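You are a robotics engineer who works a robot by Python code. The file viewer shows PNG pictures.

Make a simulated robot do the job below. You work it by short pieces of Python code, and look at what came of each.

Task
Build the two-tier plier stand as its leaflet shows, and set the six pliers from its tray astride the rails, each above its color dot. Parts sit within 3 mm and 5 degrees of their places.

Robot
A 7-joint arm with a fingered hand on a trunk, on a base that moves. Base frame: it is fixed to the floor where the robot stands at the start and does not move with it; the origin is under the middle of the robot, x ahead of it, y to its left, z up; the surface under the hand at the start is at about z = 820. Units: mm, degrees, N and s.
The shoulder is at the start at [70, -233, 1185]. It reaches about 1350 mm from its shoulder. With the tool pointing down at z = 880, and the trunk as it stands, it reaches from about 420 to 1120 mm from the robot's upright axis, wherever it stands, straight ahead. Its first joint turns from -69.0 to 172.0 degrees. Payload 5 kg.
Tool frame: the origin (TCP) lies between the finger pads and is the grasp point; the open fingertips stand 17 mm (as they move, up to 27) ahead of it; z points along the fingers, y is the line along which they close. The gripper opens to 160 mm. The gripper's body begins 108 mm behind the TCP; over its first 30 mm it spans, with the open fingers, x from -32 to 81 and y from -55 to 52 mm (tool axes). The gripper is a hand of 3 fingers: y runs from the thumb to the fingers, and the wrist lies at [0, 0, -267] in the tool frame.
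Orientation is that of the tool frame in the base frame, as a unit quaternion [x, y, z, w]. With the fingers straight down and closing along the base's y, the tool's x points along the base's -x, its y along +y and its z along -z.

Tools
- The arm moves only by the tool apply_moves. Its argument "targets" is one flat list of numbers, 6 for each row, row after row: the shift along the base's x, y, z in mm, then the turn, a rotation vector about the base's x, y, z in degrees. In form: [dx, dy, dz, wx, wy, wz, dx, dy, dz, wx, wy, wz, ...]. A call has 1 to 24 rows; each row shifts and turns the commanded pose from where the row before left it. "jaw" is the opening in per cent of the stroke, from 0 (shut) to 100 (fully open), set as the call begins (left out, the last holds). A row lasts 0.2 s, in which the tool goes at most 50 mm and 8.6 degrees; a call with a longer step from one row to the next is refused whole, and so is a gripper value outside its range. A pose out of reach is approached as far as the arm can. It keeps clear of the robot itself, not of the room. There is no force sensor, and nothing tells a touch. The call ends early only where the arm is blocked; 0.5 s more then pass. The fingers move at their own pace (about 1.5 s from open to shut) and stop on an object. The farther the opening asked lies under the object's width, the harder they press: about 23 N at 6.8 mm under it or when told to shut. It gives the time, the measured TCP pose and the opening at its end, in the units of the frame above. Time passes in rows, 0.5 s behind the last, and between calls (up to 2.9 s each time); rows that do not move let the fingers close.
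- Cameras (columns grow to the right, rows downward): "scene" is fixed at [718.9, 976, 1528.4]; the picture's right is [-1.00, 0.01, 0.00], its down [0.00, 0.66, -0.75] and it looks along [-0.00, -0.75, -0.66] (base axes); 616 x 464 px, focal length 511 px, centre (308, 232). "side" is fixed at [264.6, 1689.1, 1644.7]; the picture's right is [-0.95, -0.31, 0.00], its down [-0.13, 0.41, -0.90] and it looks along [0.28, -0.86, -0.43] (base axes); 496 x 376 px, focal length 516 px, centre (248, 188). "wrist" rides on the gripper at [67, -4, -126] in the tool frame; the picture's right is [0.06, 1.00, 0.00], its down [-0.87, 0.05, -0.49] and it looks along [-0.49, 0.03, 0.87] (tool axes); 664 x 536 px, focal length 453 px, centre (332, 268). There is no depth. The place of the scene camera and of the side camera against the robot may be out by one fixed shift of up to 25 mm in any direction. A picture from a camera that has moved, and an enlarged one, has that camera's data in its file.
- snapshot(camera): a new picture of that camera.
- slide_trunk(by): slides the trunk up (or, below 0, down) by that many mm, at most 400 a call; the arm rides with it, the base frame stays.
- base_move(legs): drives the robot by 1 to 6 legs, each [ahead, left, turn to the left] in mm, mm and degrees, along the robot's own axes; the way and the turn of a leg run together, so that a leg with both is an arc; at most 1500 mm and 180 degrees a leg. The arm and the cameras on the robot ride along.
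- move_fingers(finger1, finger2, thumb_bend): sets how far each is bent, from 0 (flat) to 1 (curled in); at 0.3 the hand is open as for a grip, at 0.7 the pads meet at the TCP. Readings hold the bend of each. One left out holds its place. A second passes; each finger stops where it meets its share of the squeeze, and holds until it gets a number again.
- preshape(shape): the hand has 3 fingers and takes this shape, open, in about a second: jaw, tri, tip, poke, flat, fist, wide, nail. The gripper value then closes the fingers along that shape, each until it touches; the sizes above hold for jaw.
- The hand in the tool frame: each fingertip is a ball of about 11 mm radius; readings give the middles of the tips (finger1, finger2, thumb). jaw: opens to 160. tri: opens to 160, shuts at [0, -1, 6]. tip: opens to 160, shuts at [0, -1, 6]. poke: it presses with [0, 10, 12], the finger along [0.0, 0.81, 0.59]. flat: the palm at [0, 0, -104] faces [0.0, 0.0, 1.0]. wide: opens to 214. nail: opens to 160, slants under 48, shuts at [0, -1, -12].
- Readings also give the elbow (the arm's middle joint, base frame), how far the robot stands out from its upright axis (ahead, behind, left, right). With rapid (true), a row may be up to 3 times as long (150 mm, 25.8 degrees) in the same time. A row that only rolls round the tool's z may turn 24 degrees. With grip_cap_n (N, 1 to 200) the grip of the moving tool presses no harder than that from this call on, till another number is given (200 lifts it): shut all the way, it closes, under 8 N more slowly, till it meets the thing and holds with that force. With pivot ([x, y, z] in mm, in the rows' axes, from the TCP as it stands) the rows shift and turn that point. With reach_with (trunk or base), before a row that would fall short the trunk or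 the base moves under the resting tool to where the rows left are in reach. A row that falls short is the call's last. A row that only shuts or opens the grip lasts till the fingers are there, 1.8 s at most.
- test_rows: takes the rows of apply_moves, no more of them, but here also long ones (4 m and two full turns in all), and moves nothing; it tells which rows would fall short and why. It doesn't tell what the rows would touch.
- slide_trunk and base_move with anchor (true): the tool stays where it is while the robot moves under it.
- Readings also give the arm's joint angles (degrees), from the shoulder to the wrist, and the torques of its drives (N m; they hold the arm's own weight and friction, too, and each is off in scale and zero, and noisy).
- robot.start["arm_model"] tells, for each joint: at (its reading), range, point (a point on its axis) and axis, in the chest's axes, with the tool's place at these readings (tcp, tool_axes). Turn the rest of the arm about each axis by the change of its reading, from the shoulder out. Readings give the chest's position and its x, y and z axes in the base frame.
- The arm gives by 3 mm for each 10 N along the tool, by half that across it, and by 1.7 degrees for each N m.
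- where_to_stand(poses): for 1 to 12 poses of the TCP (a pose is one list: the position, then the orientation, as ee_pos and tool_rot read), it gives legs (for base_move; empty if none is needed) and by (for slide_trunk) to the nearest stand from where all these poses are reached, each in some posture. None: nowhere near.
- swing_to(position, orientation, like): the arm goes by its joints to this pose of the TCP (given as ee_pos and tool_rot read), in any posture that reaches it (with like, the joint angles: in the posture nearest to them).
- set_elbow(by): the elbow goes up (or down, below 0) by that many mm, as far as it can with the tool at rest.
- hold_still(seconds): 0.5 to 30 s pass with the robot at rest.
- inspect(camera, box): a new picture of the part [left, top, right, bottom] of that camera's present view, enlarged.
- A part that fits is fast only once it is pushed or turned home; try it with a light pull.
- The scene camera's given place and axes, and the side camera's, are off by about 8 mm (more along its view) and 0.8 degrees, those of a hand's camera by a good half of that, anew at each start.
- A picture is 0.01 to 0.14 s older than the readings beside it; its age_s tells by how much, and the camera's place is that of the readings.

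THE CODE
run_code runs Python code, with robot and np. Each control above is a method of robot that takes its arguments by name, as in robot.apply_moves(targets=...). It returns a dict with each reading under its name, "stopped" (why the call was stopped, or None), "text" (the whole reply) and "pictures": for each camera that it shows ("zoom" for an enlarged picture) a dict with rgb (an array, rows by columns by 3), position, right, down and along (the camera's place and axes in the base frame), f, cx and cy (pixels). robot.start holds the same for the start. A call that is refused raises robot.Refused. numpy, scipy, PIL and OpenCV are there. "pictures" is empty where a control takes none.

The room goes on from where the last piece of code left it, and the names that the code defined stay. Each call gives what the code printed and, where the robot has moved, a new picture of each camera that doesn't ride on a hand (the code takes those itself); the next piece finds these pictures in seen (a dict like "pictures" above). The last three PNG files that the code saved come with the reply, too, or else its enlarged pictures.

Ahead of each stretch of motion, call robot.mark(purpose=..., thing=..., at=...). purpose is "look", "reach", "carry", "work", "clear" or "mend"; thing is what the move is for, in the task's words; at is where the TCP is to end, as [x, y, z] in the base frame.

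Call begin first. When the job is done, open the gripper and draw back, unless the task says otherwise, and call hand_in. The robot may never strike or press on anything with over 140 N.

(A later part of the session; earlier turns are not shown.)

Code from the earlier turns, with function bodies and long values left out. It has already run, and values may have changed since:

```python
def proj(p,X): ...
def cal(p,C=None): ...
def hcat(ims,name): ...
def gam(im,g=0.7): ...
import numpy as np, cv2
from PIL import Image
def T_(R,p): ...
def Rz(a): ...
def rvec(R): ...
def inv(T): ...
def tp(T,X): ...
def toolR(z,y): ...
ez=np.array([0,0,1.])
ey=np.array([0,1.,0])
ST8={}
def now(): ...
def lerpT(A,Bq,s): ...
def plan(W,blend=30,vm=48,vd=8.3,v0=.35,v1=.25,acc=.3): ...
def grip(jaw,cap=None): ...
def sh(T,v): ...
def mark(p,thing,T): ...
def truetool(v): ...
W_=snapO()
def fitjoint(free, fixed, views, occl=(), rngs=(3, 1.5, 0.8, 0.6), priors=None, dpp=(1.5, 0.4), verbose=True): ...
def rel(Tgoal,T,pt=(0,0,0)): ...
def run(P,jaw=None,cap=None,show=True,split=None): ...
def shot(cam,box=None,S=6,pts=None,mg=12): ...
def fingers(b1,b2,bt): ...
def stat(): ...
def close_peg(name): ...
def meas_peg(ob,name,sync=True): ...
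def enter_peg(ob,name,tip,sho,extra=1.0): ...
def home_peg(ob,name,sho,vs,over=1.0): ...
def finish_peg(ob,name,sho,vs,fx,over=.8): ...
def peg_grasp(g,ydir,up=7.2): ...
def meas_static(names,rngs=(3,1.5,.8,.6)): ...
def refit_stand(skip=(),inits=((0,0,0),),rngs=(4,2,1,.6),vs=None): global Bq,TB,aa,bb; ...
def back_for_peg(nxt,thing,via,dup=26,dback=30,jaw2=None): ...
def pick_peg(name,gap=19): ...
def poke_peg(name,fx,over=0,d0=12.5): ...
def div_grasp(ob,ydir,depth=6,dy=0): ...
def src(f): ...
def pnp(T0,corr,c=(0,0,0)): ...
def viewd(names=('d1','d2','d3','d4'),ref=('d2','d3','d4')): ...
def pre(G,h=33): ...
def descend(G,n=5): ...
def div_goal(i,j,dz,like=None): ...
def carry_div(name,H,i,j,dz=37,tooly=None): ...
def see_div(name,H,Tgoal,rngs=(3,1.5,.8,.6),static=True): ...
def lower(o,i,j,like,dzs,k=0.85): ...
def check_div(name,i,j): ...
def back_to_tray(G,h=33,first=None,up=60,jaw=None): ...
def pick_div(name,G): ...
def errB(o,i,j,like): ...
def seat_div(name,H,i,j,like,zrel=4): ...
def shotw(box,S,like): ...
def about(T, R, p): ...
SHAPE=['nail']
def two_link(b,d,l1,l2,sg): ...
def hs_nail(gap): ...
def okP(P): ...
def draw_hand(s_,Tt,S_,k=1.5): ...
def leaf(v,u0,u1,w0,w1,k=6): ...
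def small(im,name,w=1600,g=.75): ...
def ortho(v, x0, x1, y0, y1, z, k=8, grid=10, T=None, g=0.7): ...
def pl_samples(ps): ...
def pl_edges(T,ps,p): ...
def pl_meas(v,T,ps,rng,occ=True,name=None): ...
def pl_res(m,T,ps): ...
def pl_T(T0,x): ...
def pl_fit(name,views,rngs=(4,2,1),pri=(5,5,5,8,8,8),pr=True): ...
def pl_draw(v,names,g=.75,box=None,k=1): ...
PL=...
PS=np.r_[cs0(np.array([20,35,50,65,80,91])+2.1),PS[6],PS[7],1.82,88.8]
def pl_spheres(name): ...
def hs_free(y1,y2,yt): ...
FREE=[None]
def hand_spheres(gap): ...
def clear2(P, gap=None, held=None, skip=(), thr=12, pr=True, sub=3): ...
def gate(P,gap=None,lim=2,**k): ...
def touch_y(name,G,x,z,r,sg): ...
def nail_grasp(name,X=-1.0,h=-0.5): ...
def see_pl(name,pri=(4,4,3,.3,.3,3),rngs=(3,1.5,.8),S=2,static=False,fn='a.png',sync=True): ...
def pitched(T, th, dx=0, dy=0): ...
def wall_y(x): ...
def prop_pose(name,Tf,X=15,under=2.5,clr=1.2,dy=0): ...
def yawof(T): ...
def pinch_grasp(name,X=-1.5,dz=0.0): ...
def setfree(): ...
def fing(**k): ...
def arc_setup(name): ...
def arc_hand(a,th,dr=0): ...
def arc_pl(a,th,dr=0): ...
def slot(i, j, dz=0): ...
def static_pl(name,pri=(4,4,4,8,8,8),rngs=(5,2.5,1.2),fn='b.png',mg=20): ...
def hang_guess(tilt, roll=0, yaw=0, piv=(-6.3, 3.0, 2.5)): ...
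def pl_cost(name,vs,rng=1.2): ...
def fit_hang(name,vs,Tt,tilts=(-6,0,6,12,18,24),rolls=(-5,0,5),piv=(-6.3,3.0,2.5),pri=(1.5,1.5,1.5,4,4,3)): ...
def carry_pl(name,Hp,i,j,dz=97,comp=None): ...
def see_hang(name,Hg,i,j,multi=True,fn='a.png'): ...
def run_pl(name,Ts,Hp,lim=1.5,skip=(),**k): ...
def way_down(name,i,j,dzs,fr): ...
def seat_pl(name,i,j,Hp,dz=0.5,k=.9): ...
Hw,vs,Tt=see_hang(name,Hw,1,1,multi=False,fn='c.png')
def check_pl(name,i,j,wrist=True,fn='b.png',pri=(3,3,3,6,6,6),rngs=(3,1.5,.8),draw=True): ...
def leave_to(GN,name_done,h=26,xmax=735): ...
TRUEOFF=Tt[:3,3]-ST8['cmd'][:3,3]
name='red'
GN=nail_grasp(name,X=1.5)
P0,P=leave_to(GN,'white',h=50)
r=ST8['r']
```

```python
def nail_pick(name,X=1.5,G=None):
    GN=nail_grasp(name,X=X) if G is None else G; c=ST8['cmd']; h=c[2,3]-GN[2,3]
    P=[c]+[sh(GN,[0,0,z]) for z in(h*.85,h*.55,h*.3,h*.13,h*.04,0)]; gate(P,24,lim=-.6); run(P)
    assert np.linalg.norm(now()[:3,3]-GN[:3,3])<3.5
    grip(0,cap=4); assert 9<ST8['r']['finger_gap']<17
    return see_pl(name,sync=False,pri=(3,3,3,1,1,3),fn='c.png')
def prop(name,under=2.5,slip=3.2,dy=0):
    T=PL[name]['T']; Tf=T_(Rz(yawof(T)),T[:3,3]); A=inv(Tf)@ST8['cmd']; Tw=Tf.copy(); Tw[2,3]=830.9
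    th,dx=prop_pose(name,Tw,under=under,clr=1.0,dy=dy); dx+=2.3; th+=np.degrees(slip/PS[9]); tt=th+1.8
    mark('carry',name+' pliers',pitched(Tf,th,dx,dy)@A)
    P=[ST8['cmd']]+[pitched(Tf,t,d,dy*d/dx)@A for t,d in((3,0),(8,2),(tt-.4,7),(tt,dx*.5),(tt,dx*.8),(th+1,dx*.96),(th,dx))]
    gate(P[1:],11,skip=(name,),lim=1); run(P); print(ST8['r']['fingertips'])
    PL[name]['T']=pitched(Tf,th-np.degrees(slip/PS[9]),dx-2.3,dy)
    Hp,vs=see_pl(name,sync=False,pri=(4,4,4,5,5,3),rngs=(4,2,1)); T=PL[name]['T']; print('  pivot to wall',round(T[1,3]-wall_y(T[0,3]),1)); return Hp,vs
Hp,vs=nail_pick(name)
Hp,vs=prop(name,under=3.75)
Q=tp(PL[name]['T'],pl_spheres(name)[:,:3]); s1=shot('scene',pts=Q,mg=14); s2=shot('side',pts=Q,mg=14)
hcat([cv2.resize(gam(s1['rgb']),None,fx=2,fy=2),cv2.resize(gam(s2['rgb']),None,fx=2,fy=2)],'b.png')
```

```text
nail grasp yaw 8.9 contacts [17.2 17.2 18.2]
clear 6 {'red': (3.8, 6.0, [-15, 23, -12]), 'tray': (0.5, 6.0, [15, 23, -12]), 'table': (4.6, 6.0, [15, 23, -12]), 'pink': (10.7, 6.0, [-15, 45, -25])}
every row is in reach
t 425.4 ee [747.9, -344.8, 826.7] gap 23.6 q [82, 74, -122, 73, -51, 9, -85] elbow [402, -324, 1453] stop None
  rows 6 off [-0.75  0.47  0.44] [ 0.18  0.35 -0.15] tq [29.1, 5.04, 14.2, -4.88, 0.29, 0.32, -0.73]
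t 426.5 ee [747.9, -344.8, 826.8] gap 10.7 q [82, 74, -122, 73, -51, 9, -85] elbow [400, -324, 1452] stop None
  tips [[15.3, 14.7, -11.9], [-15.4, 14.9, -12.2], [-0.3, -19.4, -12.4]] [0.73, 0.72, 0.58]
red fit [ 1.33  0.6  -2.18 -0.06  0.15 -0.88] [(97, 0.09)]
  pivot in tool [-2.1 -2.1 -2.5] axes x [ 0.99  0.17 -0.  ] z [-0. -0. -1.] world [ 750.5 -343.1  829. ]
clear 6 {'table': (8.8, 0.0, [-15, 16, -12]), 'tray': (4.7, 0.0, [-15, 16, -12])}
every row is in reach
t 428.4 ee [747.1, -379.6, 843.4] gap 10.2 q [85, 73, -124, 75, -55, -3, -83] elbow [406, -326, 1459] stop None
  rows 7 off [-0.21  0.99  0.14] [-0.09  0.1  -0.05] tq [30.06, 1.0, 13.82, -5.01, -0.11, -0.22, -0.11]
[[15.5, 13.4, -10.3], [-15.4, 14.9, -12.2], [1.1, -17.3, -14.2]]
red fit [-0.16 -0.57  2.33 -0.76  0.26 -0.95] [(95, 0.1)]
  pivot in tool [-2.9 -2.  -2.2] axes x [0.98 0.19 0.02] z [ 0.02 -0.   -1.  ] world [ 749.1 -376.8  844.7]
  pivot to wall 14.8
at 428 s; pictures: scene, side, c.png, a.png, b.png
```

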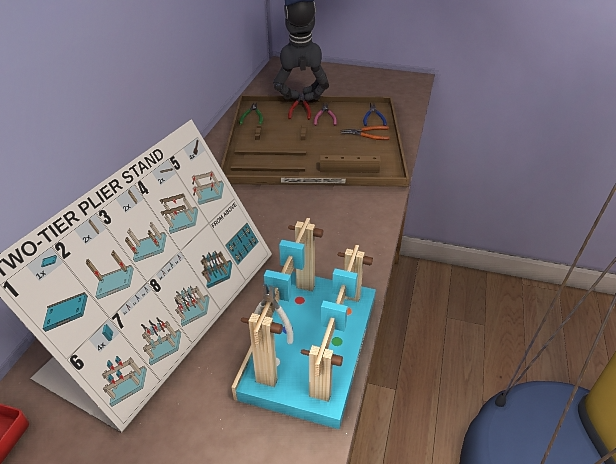

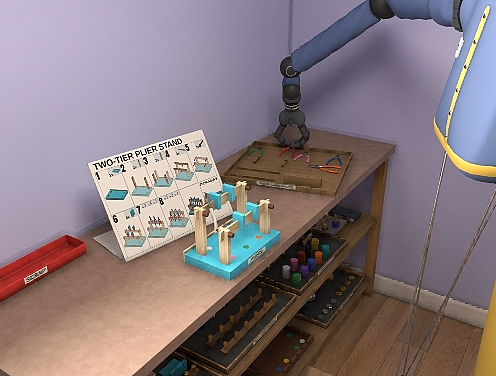

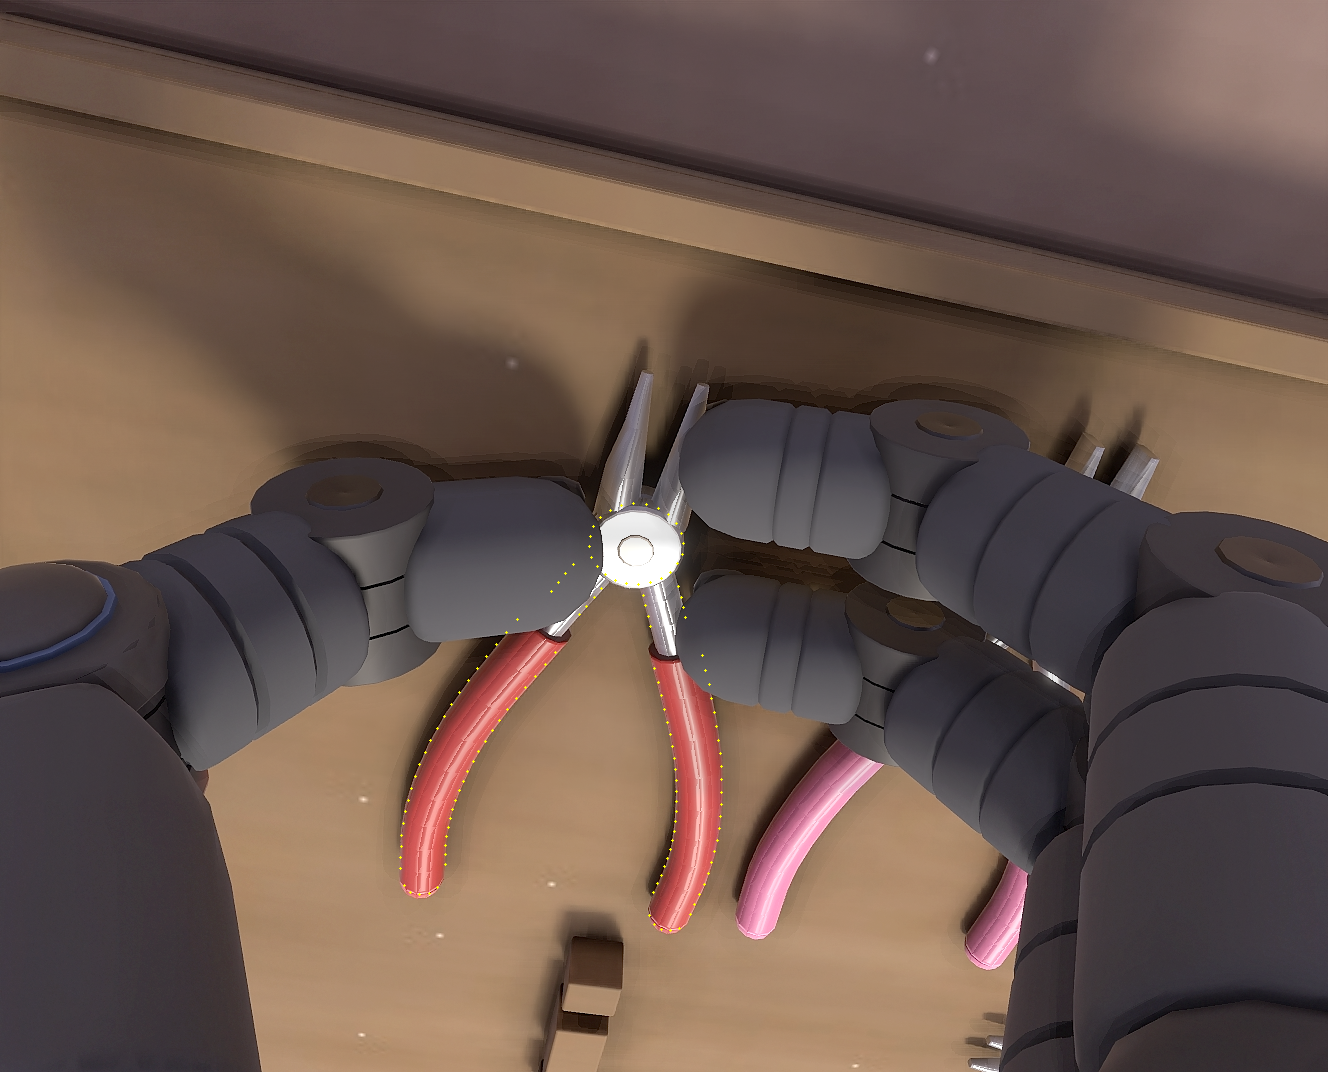

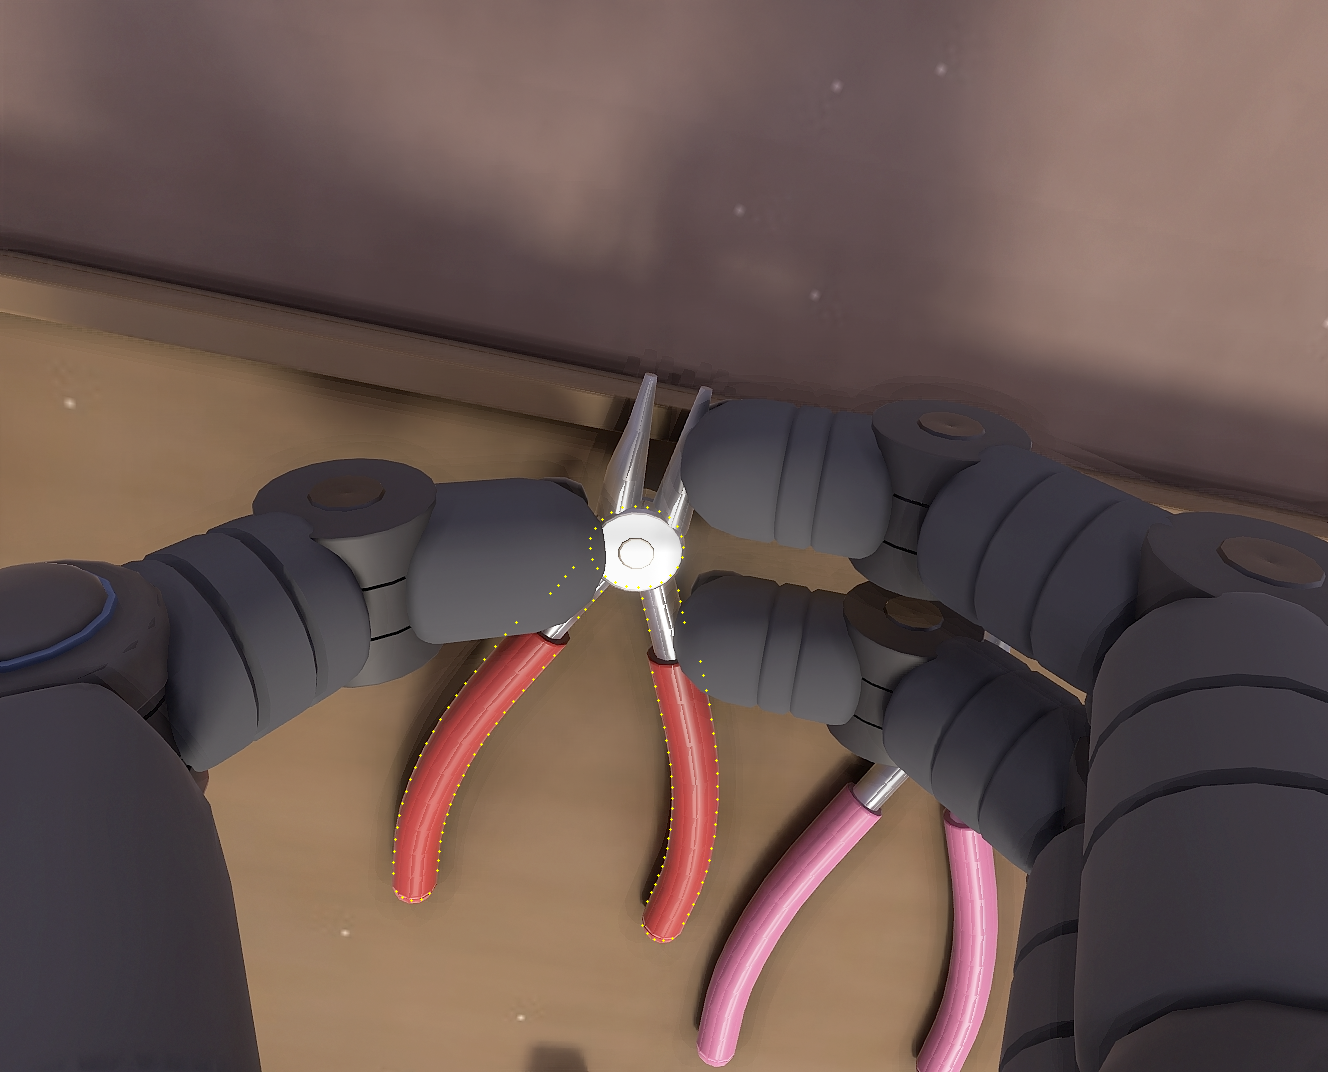

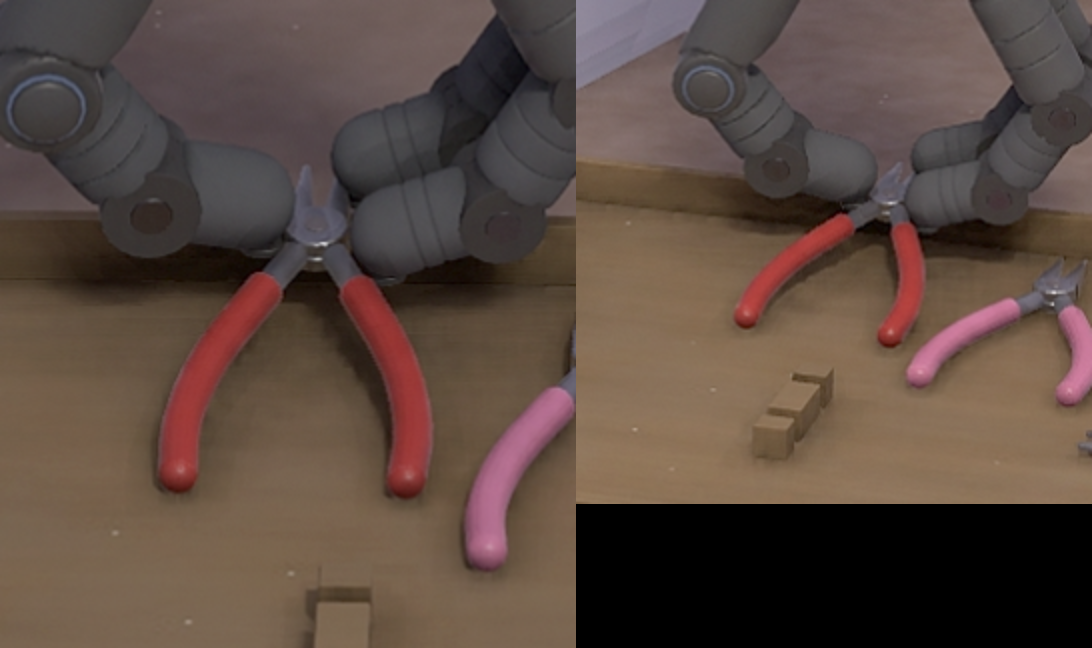

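```python
import inspect as _i
print(name, ST8['cmd'].round(2))
for k in PL: print(k, PL[k]['T'][:3,3].round(1), {kk:vv for kk,vv in PL[k].items() if kk!='T' and np.isscalar(vv)})
```

```text
red [[   0.13   -0.99   -0.01  747.31]
 [  -0.97   -0.13   -0.18 -380.59]
 [   0.18    0.03   -0.98  843.26]
 [   0.      0.      0.      1.  ]]
orange [ 607.4 -210.2  830.9] {'L': 36}
blue [ 544.7 -338.2  830.9] {'L': 33}
pink [ 679.2 -341.8  830.9] {'L': 31}
red [ 749.1 -376.8  844.7] {'L': 28.5}
white [ 778.5  522.1 1002.3] {'L': 31}
green [ 883.5 -348.7  830.9] {'L': 28.5}
at 428 s; pictures: none, as the robot has not moved
```

```python
name='red'
c=ST8['cmd']; Gp=pinch_grasp(name)
print('Gp',Gp.round(2), 'yaw c',yawof(c),'yaw Gp',yawof(Gp))
up=T_(Rz(yawof(c))@toolR(-ez,-ey),[c[0,3],c[1,3]-1,868])
print(up.round(2))
P=[c,sh(c,[0,0,.5]),lerpT(c,up,.25),lerpT(c,up,.7),up]
print(okP(P))
Gu=T_(Gp[:3,:3],[*Gp[:2,3],869.5])
print(np.round(rvec(Gu[:3,:3]@up[:3,:3].T),1), Gu[:3,3]-up[:3,3])
```

```text
Gp [[   0.37   -0.93    0.    752.  ]
 [  -0.93   -0.37    0.   -382.47]
 [   0.      0.     -1.    849.96]
 [   0.      0.      0.      1.  ]] yaw c -82.23032753856211 yaw Gp -68.08664359556464
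[[   0.14   -0.99    0.    747.31]
 [  -0.99   -0.14    0.   -381.59]
 [   0.      0.     -1.    868.  ]
 [   0.      0.      0.      1.  ]]
every row is in reach
None
[ 0.   0.  14.1] [ 4.69 -0.89  1.5 ]
at 428 s; pictures: scene, side
```

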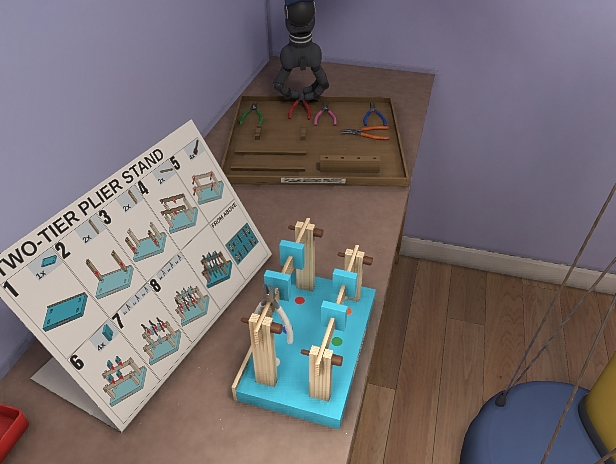

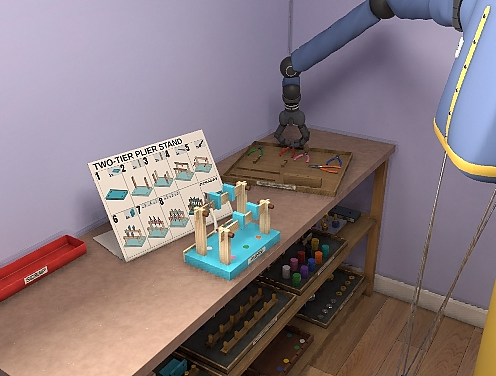

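```python
mark('reach','red pliers',Gp)
run(P,jaw=15,cap=20)
r=fingers(0.44,0.645,0.645); SHAPE[0]='free'; setfree()
run([lerpT(up,Gu,.33),lerpT(up,Gu,.7),Gu])
r=now() if False else None
print(ST8.keys())
```

```text
t 430.5 ee [747.5, -380.6, 869.6] gap 23.5 q [86, 76, -121, 72, -56, 9, -89] elbow [382, -334, 1468] stop None
  rows 4 off [0.19 0.99 1.6 ] [-0.01  0.16 -0.07] tq [27.35, 3.67, 15.05, -4.8, 0.1, 0.13, -0.46]
  tips [[14.6, 44.3, -1.4], [-14.7, 10.4, -3.8], [-0.6, -13.0, -6.7]] [0.54, 0.72, 0.65] None
t 432.7 ee [749.3, -381.9, 869.8] gap 64.7 q [86, 76, -122, 71, -56, 10, -98] elbow [387, -332, 1468] stop None
  rows 2 off [-2.7   0.57  0.3 ] [ 0.1   0.35 -4.76] tq [29.53, 3.14, 14.72, -3.61, 0.46, 0.3, -0.25]
dict_keys(['r', 'T', 'cmd', 'err', 'roll'])
at 433 s; pictures: scene, side
```

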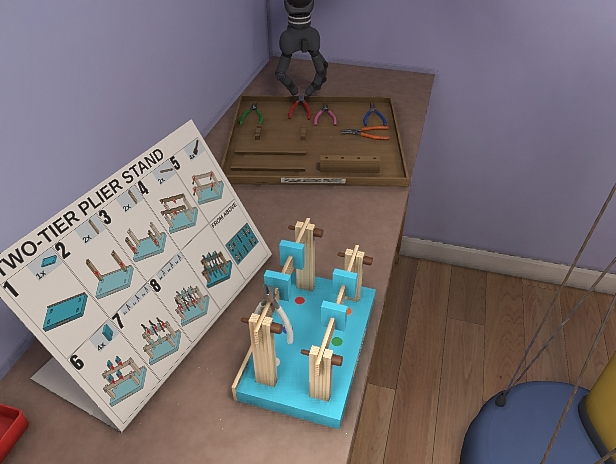

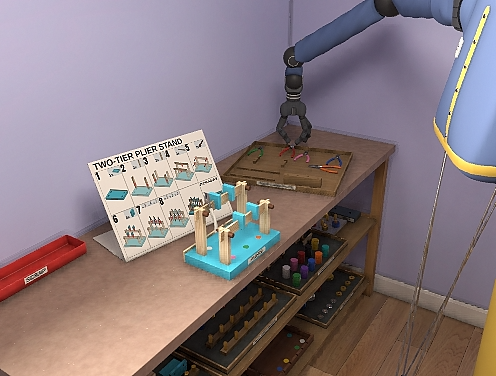

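```python
ST8['cmd']=lerpT(up,Gu,.67)
setfree()
see_pl(name,pri=(4,4,4,5,5,3))
print(ST8['r']['fingertips'],ST8['r']['bend'],ST8['r']['time'])
print(PL[name]['T'].round(2))
```

```text
red fit [-0.11 -0.04 -2.65  1.39 -0.77  0.3 ] [(68, 0.1)]
  pivot in tool [-5.4 -0.4 27.2] axes x [ 0.93  0.34 -0.14] z [-0.13 -0.04 -0.99] world [ 749.  -376.8  842.1]
[[14.6, 57.1, 5.2], [-14.4, 19.8, 4.9], [0.0, -20.9, 3.5]] [0.47, 0.65, 0.64] 432.7
[[  -0.05    1.     -0.    748.98]
 [  -0.99   -0.05    0.14 -376.83]
 [   0.14    0.01    0.99  842.05]
 [   0.      0.      0.      1.  ]]
at 433 s; pictures: a.png
```

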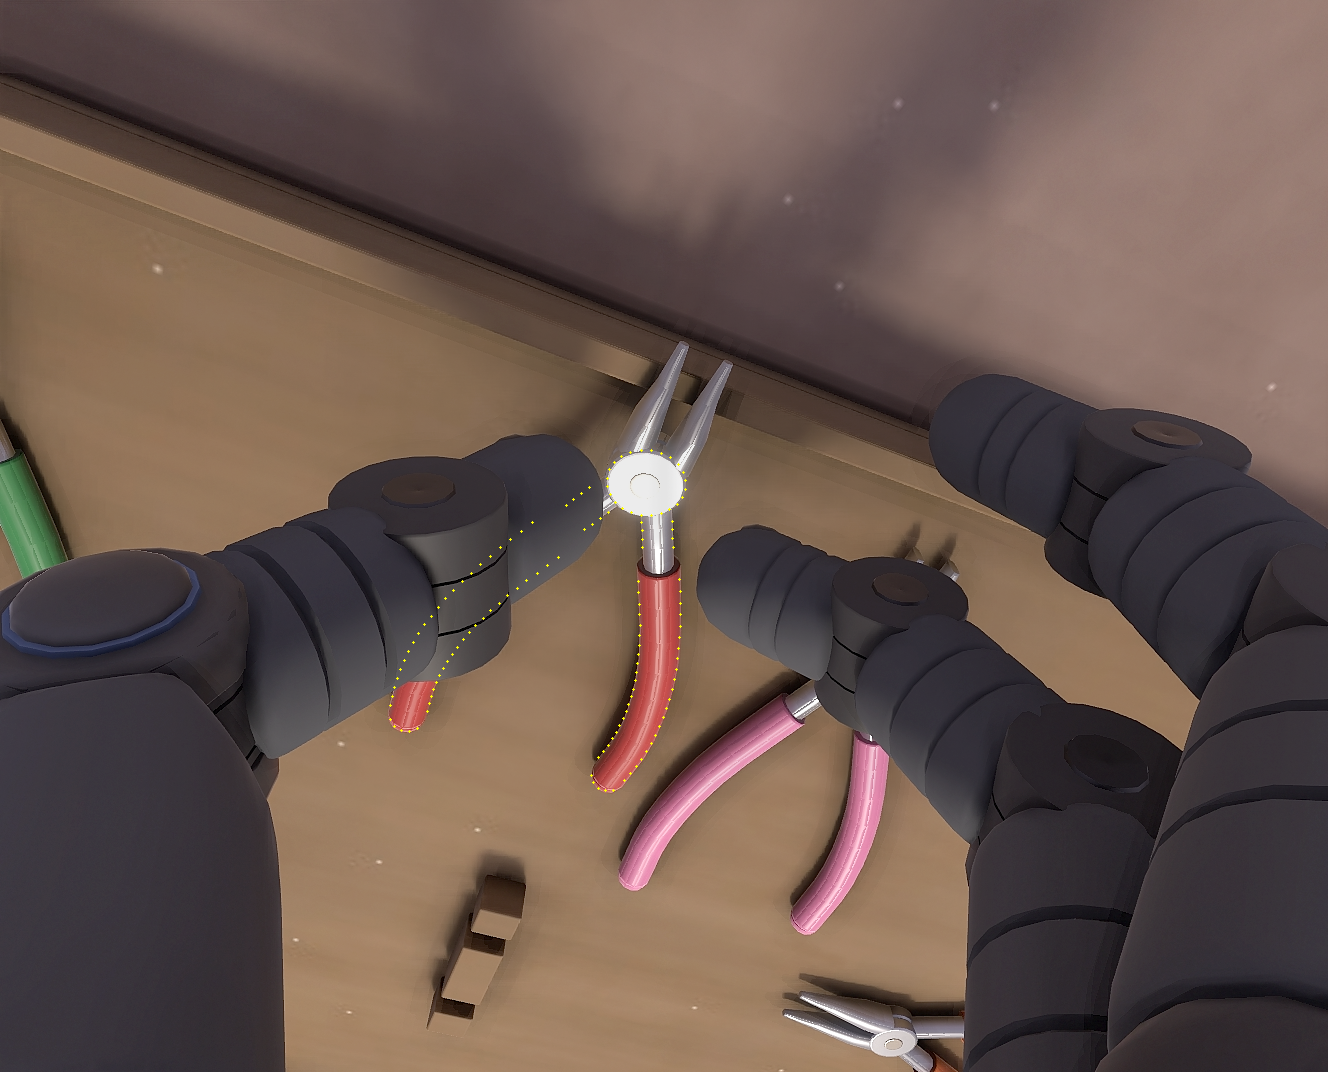

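```python
s=robot.snapshot(camera='wrist'); print({k:s[k] for k in s if k not in('pictures','text')})
Gp=pinch_grasp(name,X=-2.0,dz=-0.2); print(Gp.round(2))
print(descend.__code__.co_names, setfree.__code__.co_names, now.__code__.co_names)
```

```text
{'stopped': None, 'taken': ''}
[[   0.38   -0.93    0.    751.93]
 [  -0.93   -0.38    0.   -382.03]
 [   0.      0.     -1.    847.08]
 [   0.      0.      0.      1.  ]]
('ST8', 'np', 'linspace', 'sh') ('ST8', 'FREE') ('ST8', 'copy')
at 433 s; pictures: none, as the robot has not moved
```

```python
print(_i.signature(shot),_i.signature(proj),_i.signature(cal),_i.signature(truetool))
print(FREE)
c=ST8['cmd']
def desc2(c,G,fr=(.5,.9,1,1),fz=(.15,.45,.8,1)):
    P=[c]
    for a,b in zip(fr,fz):
        T=lerpT(c,G,a); T[2,3]=c[2,3]+(G[2,3]-c[2,3])*b; P.append(T)
    return P
P=desc2(c,Gp)
for T in P: print(T[:3,3].round(1),round(yawof(T),1))
try: print(gate(P,lim=0.3))
except Exception as e: print('gate',e)
```

```text
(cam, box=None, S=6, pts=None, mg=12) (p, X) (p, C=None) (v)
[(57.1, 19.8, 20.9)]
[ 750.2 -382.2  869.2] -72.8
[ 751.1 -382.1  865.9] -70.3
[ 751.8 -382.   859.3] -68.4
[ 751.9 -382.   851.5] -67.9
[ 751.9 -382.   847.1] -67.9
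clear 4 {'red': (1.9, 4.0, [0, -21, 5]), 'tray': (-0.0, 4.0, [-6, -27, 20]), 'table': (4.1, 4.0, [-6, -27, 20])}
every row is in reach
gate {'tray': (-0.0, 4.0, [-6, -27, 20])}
at 433 s; pictures: scene, side
```

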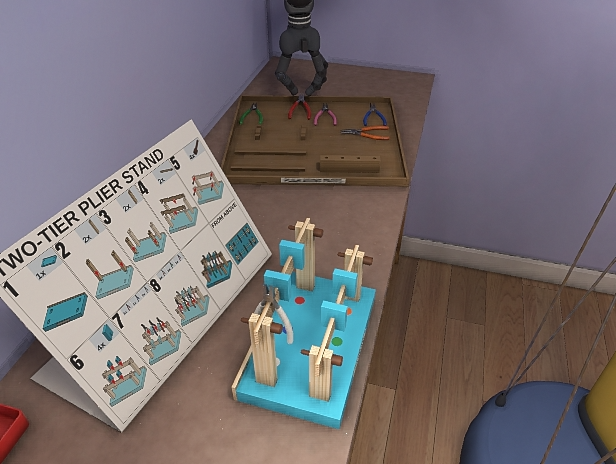

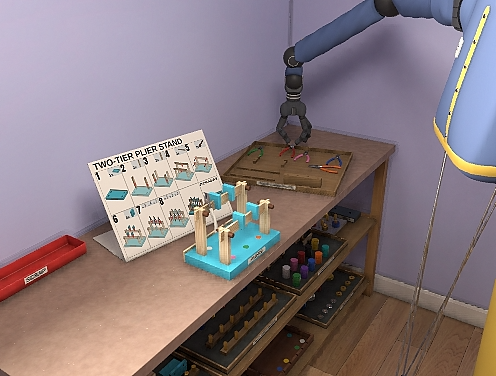

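```python
S_=pl_spheres(name) if _i.signature(pl_spheres).parameters.__len__()==1 else None
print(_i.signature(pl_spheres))
try:
    print(type(S_), len(S_)); 
    A_=np.array(S_[0]) if isinstance(S_,tuple) else np.array(S_)
    print(A_.shape)
    print(A_[:3], A_[-3:])
except Exception as e: print(e)
v=shot('wrist'); print(type(v), v.keys() if hasattr(v,'keys') else '')
```

```text
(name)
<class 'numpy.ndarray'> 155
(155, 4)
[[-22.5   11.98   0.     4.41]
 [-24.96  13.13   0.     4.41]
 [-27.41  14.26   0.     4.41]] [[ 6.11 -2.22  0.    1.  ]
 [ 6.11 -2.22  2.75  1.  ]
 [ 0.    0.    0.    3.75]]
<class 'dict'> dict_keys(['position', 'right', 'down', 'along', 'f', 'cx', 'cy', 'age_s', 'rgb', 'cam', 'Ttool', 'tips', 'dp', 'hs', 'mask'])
at 433 s; pictures: 3698_zoom.png, 3699_zoom.png, 3700_zoom.png
```

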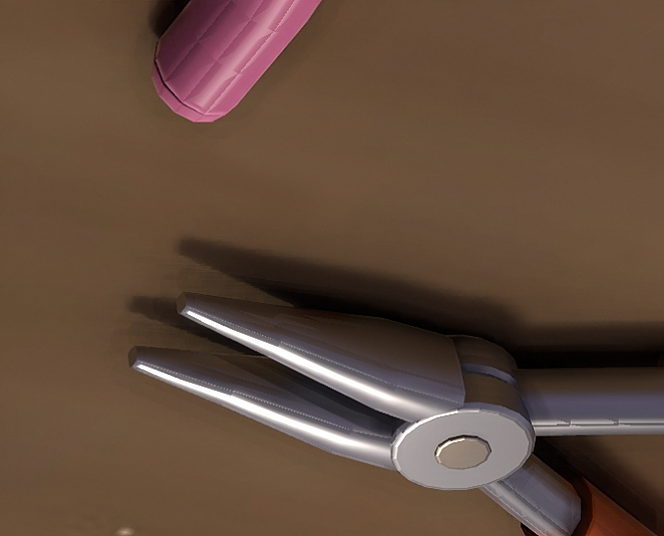

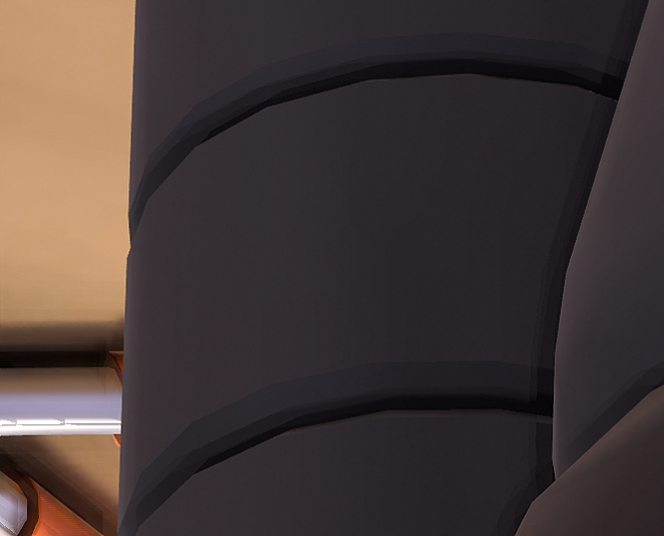

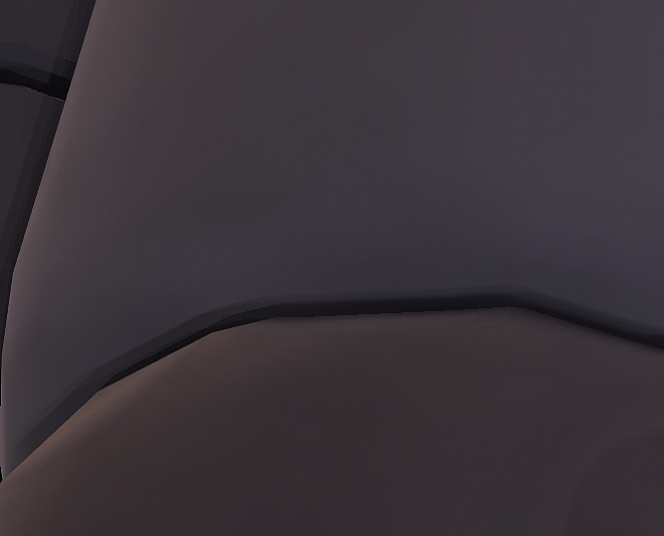

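```python
Tp=PL['red']['T']; Wp=S_[:,:3]@Tp[:3,:3].T+Tp[:3,3]
low=Wp[:,2]-S_[:,3]; k=low.argmin(); print('lowest',Wp[k].round(1),low[k].round(2))
print(v['tips'], v['rgb'].shape, v['f'])
import cv2
from PIL import Image
im=v['rgb'].copy(); Tt=ST8['T']
pc=cal(v)
for tipset,col in (([(14.6,57.1,5.2),(-14.4,19.8,4.9),(0,-20.9,3.5)],(255,0,0)),([(14.6,62,7),(-14.4,23.7,6.7),(0,-23.9,4.3)],(0,255,0))):
    for t in tipset:
        X=tp(Tt,np.array(t,float)); 
        d=np.linalg.norm(X-np.array(v['position']))
        vd=(X-np.array(v['position']))/d; u1=np.cross(vd,[0,0,1.]);u1/=np.linalg.norm(u1);u2=np.cross(vd,u1)
        pts=np.array([X+11*(np.cos(a)*u1+np.sin(a)*u2) for a in np.linspace(0,2*np.pi,40)])
        uv=proj(pc,pts)
        for q in uv: cv2.circle(im,(int(q[0]),int(q[1])),3,col,-1)
s=im.shape[1]/664
Image.fromarray(im[int(170*s):int(360*s),int(200*s):int(560*s)]).resize((1440,760)).save('a.png')
```

```text
lowest [ 727.3 -287.7  829.5] 825.05
[[ 14.6  57.1   5.2]
 [-14.4  19.8   4.9]
 [  0.  -20.9   3.5]] (3216, 3984, 3) 2716.8
at 433 s; pictures: a.png
```

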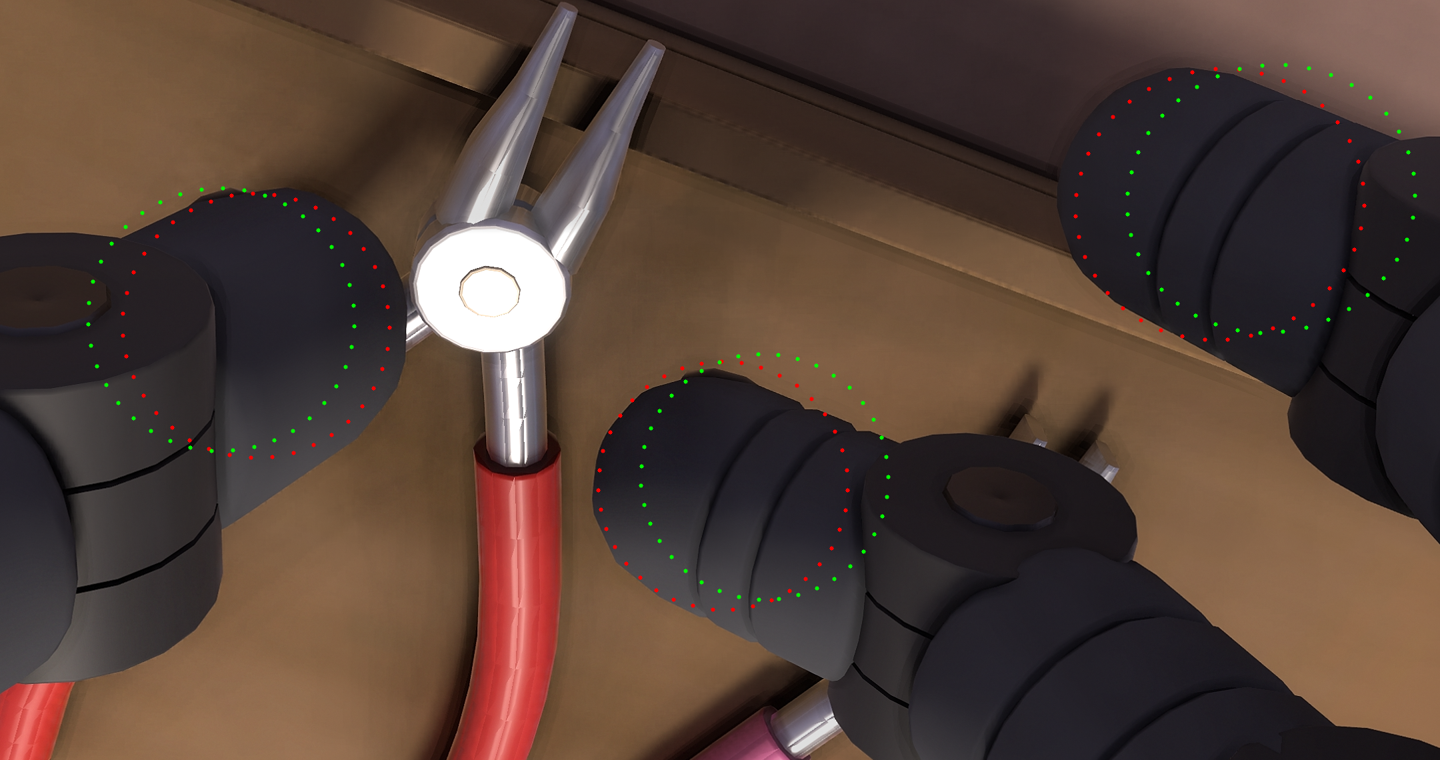

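```python
import copy
sv=copy.deepcopy(PL); cm=ST8['cmd'].copy()
see_pl('pink',pri=(4,4,4,.3,.3,3),sync=False,fn='b.png')
print(PL['pink']['T'][:3,3], sv['pink']['T'][:3,3])
PL['pink']=sv['pink']
see_pl('red',pri=(4,4,4,5,5,3),sync=False,fn='a.png')
print(PL['red']['T'].round(2)); print(ST8['cmd']-cm)
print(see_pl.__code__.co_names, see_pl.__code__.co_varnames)
```

```text
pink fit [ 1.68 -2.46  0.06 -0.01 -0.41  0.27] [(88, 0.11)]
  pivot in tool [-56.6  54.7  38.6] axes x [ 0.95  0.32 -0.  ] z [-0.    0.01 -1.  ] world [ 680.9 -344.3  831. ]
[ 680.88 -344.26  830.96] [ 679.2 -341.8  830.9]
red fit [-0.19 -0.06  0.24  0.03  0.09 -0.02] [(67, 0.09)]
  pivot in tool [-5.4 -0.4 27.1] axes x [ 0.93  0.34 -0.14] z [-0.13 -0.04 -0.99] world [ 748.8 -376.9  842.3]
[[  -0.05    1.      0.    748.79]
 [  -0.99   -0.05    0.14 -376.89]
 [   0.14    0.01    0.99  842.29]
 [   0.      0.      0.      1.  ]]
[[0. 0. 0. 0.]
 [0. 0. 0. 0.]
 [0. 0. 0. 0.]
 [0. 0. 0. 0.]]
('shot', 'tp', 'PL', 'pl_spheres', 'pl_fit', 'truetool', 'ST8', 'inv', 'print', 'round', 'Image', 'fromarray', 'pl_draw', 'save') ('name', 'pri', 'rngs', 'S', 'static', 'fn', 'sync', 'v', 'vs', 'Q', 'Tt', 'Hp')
at 433 s; pictures: b.png, a.png
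```

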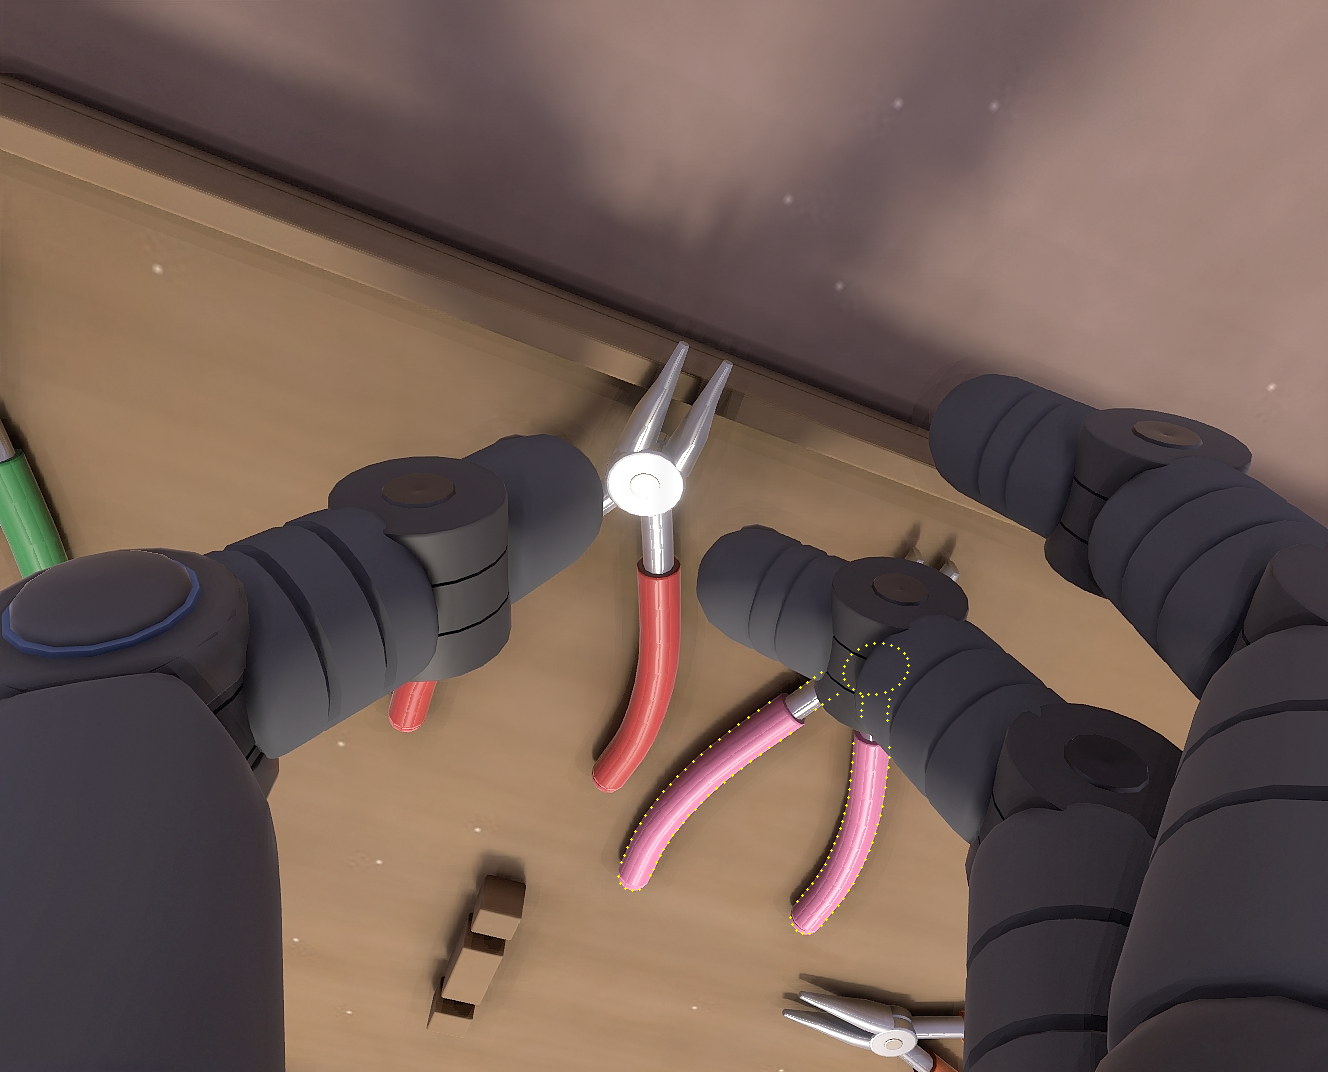

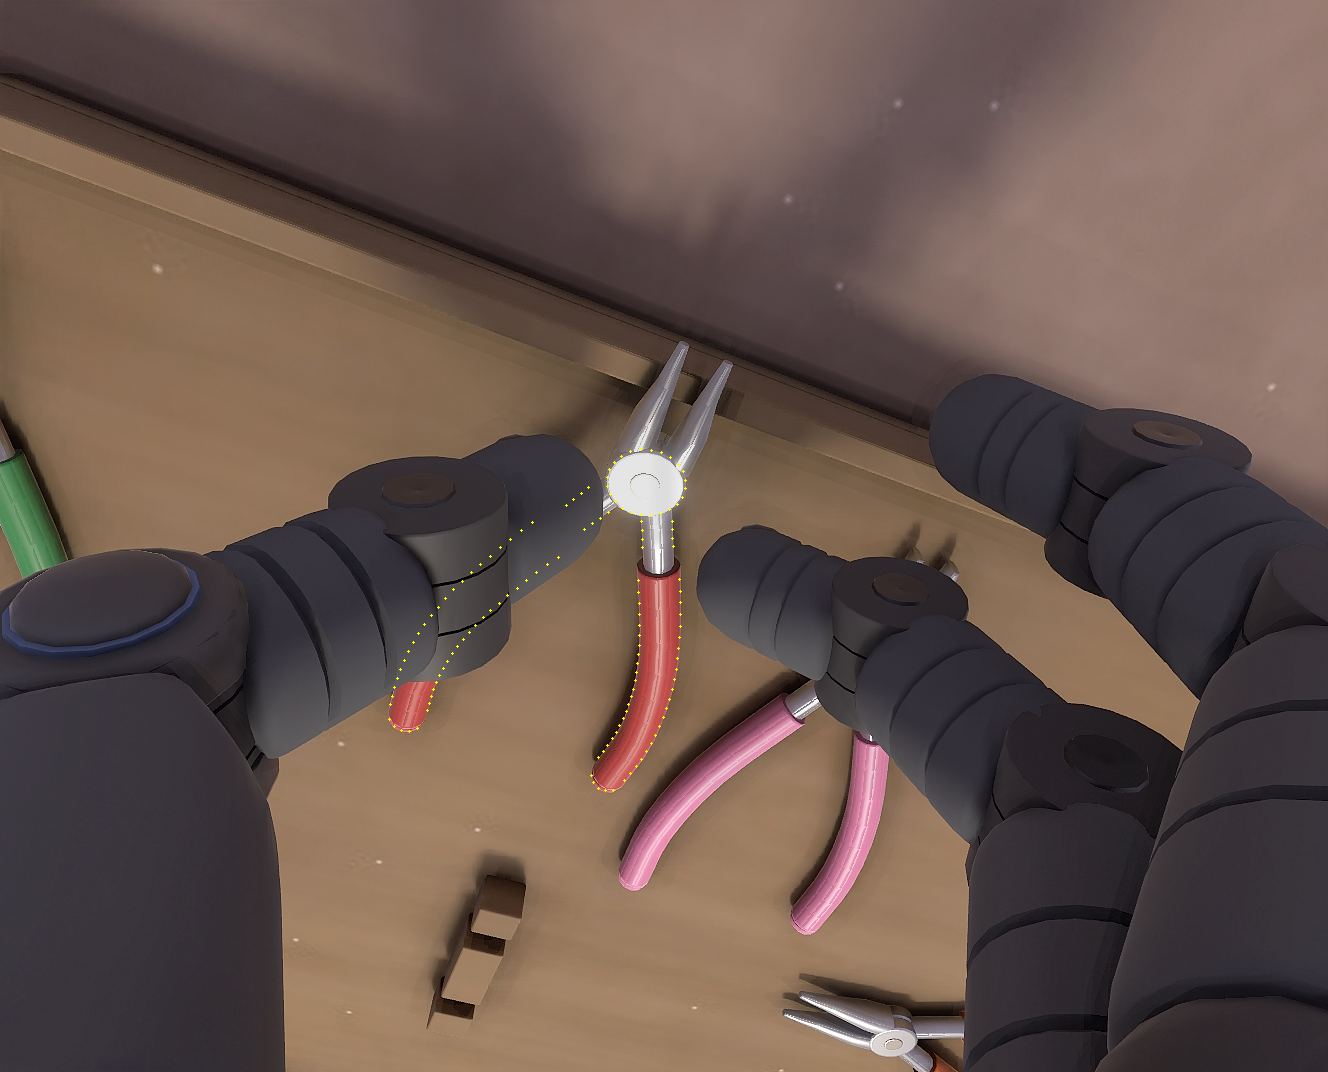

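```python
Gp=pinch_grasp(name,X=-2.0,dz=0.2); print(Gp.round(2))
P=desc2(ST8['cmd'],Gp)
gate(P,lim=0.3)
run(P,cap=4)
setfree(); print(ST8['r']['fingertips'],ST8['r']['bend'])
see_pl(name,pri=(3,3,3,3,3,3))
G2=pinch_grasp(name,X=-2.0,dz=0.0); print('err',(G2[:3,3]-ST8['cmd'][:3,3]).round(2), rvec(G2[:3,:3]@ST8['cmd'][:3,:3].T).round(1))
```

```text
[[   0.38   -0.93    0.    751.75]
 [  -0.93   -0.38    0.   -382.03]
 [   0.      0.     -1.    847.71]
 [   0.      0.      0.      1.  ]]
clear 4 {'red': (1.9, 4.0, [0, -21, 5]), 'tray': (0.6, 4.0, [-6, -27, 20]), 'table': (4.7, 4.0, [-6, -27, 20])}
every row is in reach
t 434.0 ee [750.8, -380.8, 848.9] gap 71.4 q [84, 74, -123, 70, -53, 10, -102] elbow [395, -327, 1459] stop None
  rows 4 off [-0.95  1.23  1.19] [-0.22  0.29 -0.18] tq [27.58, 1.92, 12.33, -5.17, 0.25, 0.54, -0.51]
[[15.3, 61.2, 7.0], [-15.2, 22.3, 5.4], [0.1, -23.6, 5.3]] [0.45, 0.64, 0.64]
red fit [ 0.36  0.04 -0.41  0.26  0.57 -0.09] [(92, 0.1)]
  pivot in tool [-5.8  0.5  6.2] axes x [ 0.9   0.42 -0.13] z [-0.12 -0.06 -0.99] world [ 749.2 -376.8  841.9]
err [ 0.32 -0.   -1.02] [ 0. -0.  0.]
at 434 s; pictures: scene, side, a.png
```

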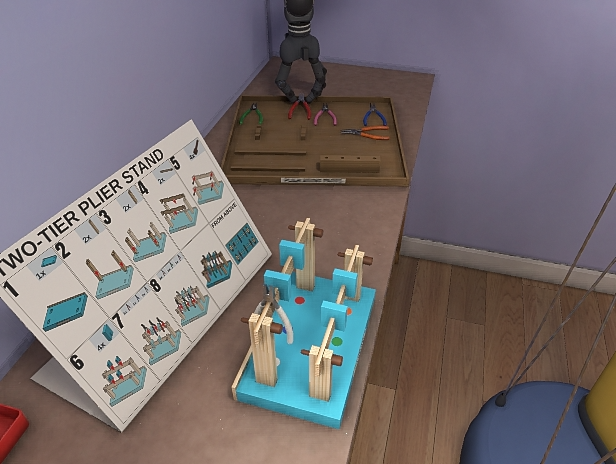

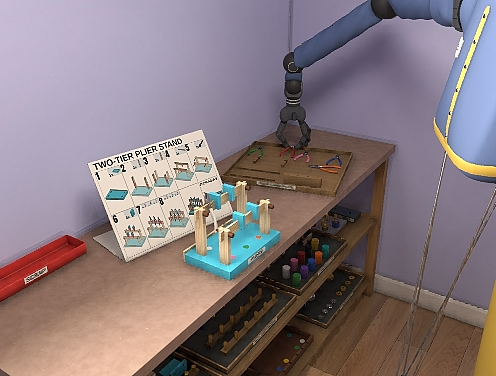

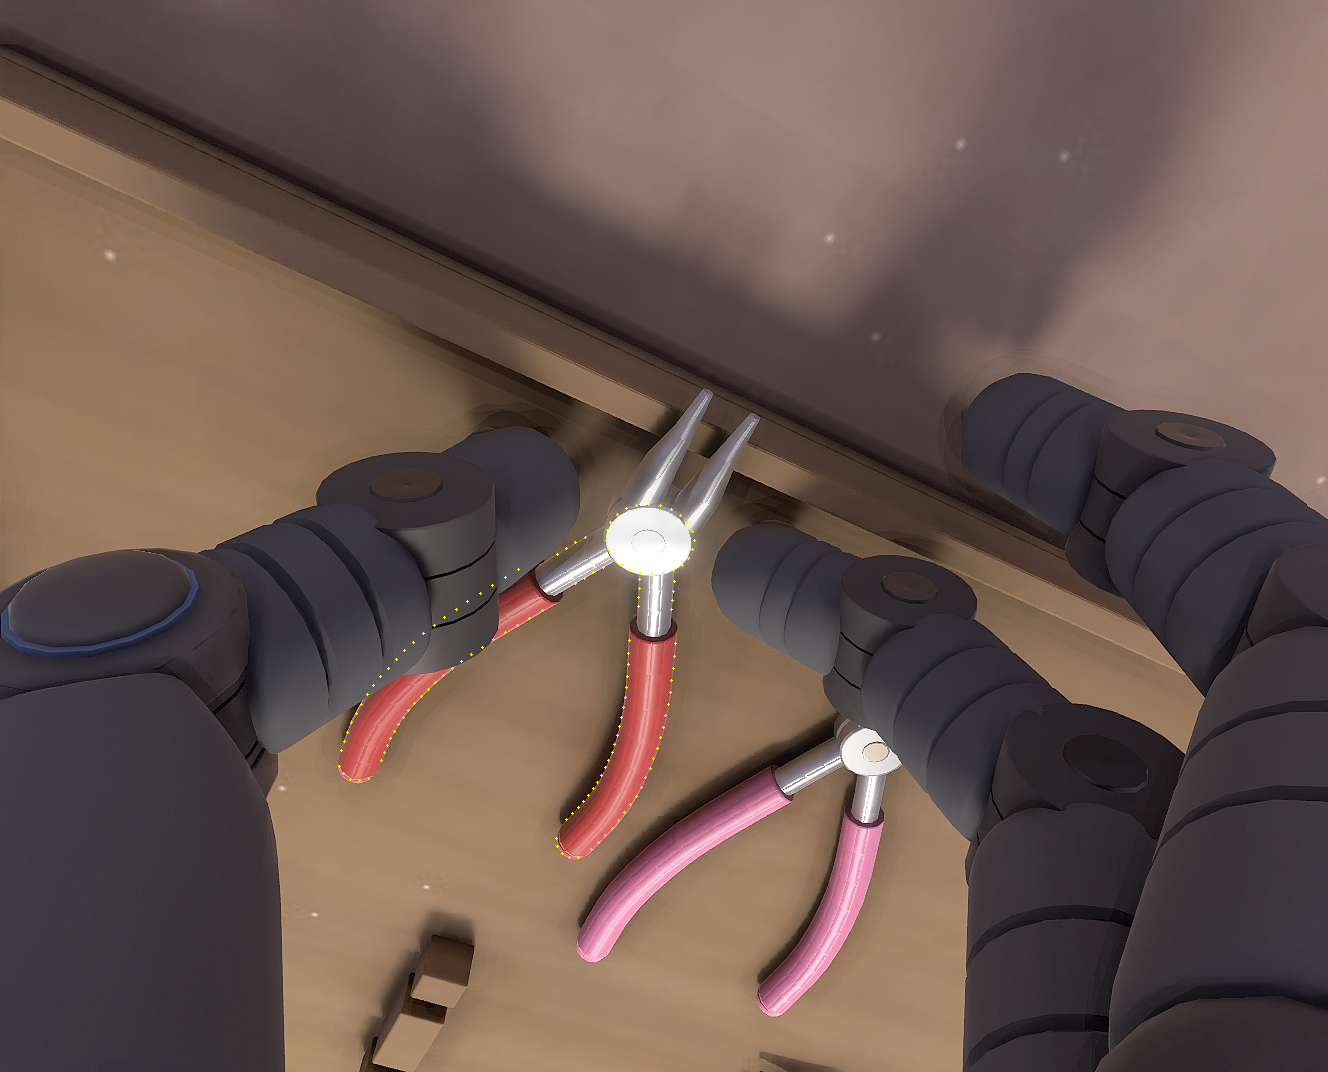

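```python
c=ST8['cmd']; run([c,sh(c,[0.2,0,-0.9])])
fing(finger2=0.70,thumb_bend=0.70)
see_pl(name,pri=(3,3,3,3,3,3),sync=False)
print(ST8['r']['fingertips'],ST8['r']['bend'])
```

```text
t 434.5 ee [751.8, -381.7, 847.4] gap 71.4 q [84, 74, -123, 70, -53, 10, -102] elbow [398, -326, 1462] stop None
  rows 1 off [-0.19  0.32  0.17] [-0.18  0.27 -0.13] tq [27.8, 4.0, 13.68, -6.09, 0.21, 0.33, -0.1]
  tips [[15.3, 61.2, 7.0], [-15.2, 16.1, 6.7], [0.1, -18.5, 4.3]] [0.45, 0.67, 0.67] None t 435.8
red fit [ 0.26  0.03  0.44 -0.12 -0.32  0.04] [(70, 0.08)]
  pivot in tool [-5.3  0.4  4.5] axes x [ 0.9   0.42 -0.13] z [-0.12 -0.05 -0.99] world [ 749.4 -376.8  842.3]
[[15.3, 61.2, 7.0], [-15.2, 16.1, 6.7], [0.1, -18.5, 4.3]] [0.45, 0.67, 0.67]
at 436 s; pictures: scene, side, a.png
```

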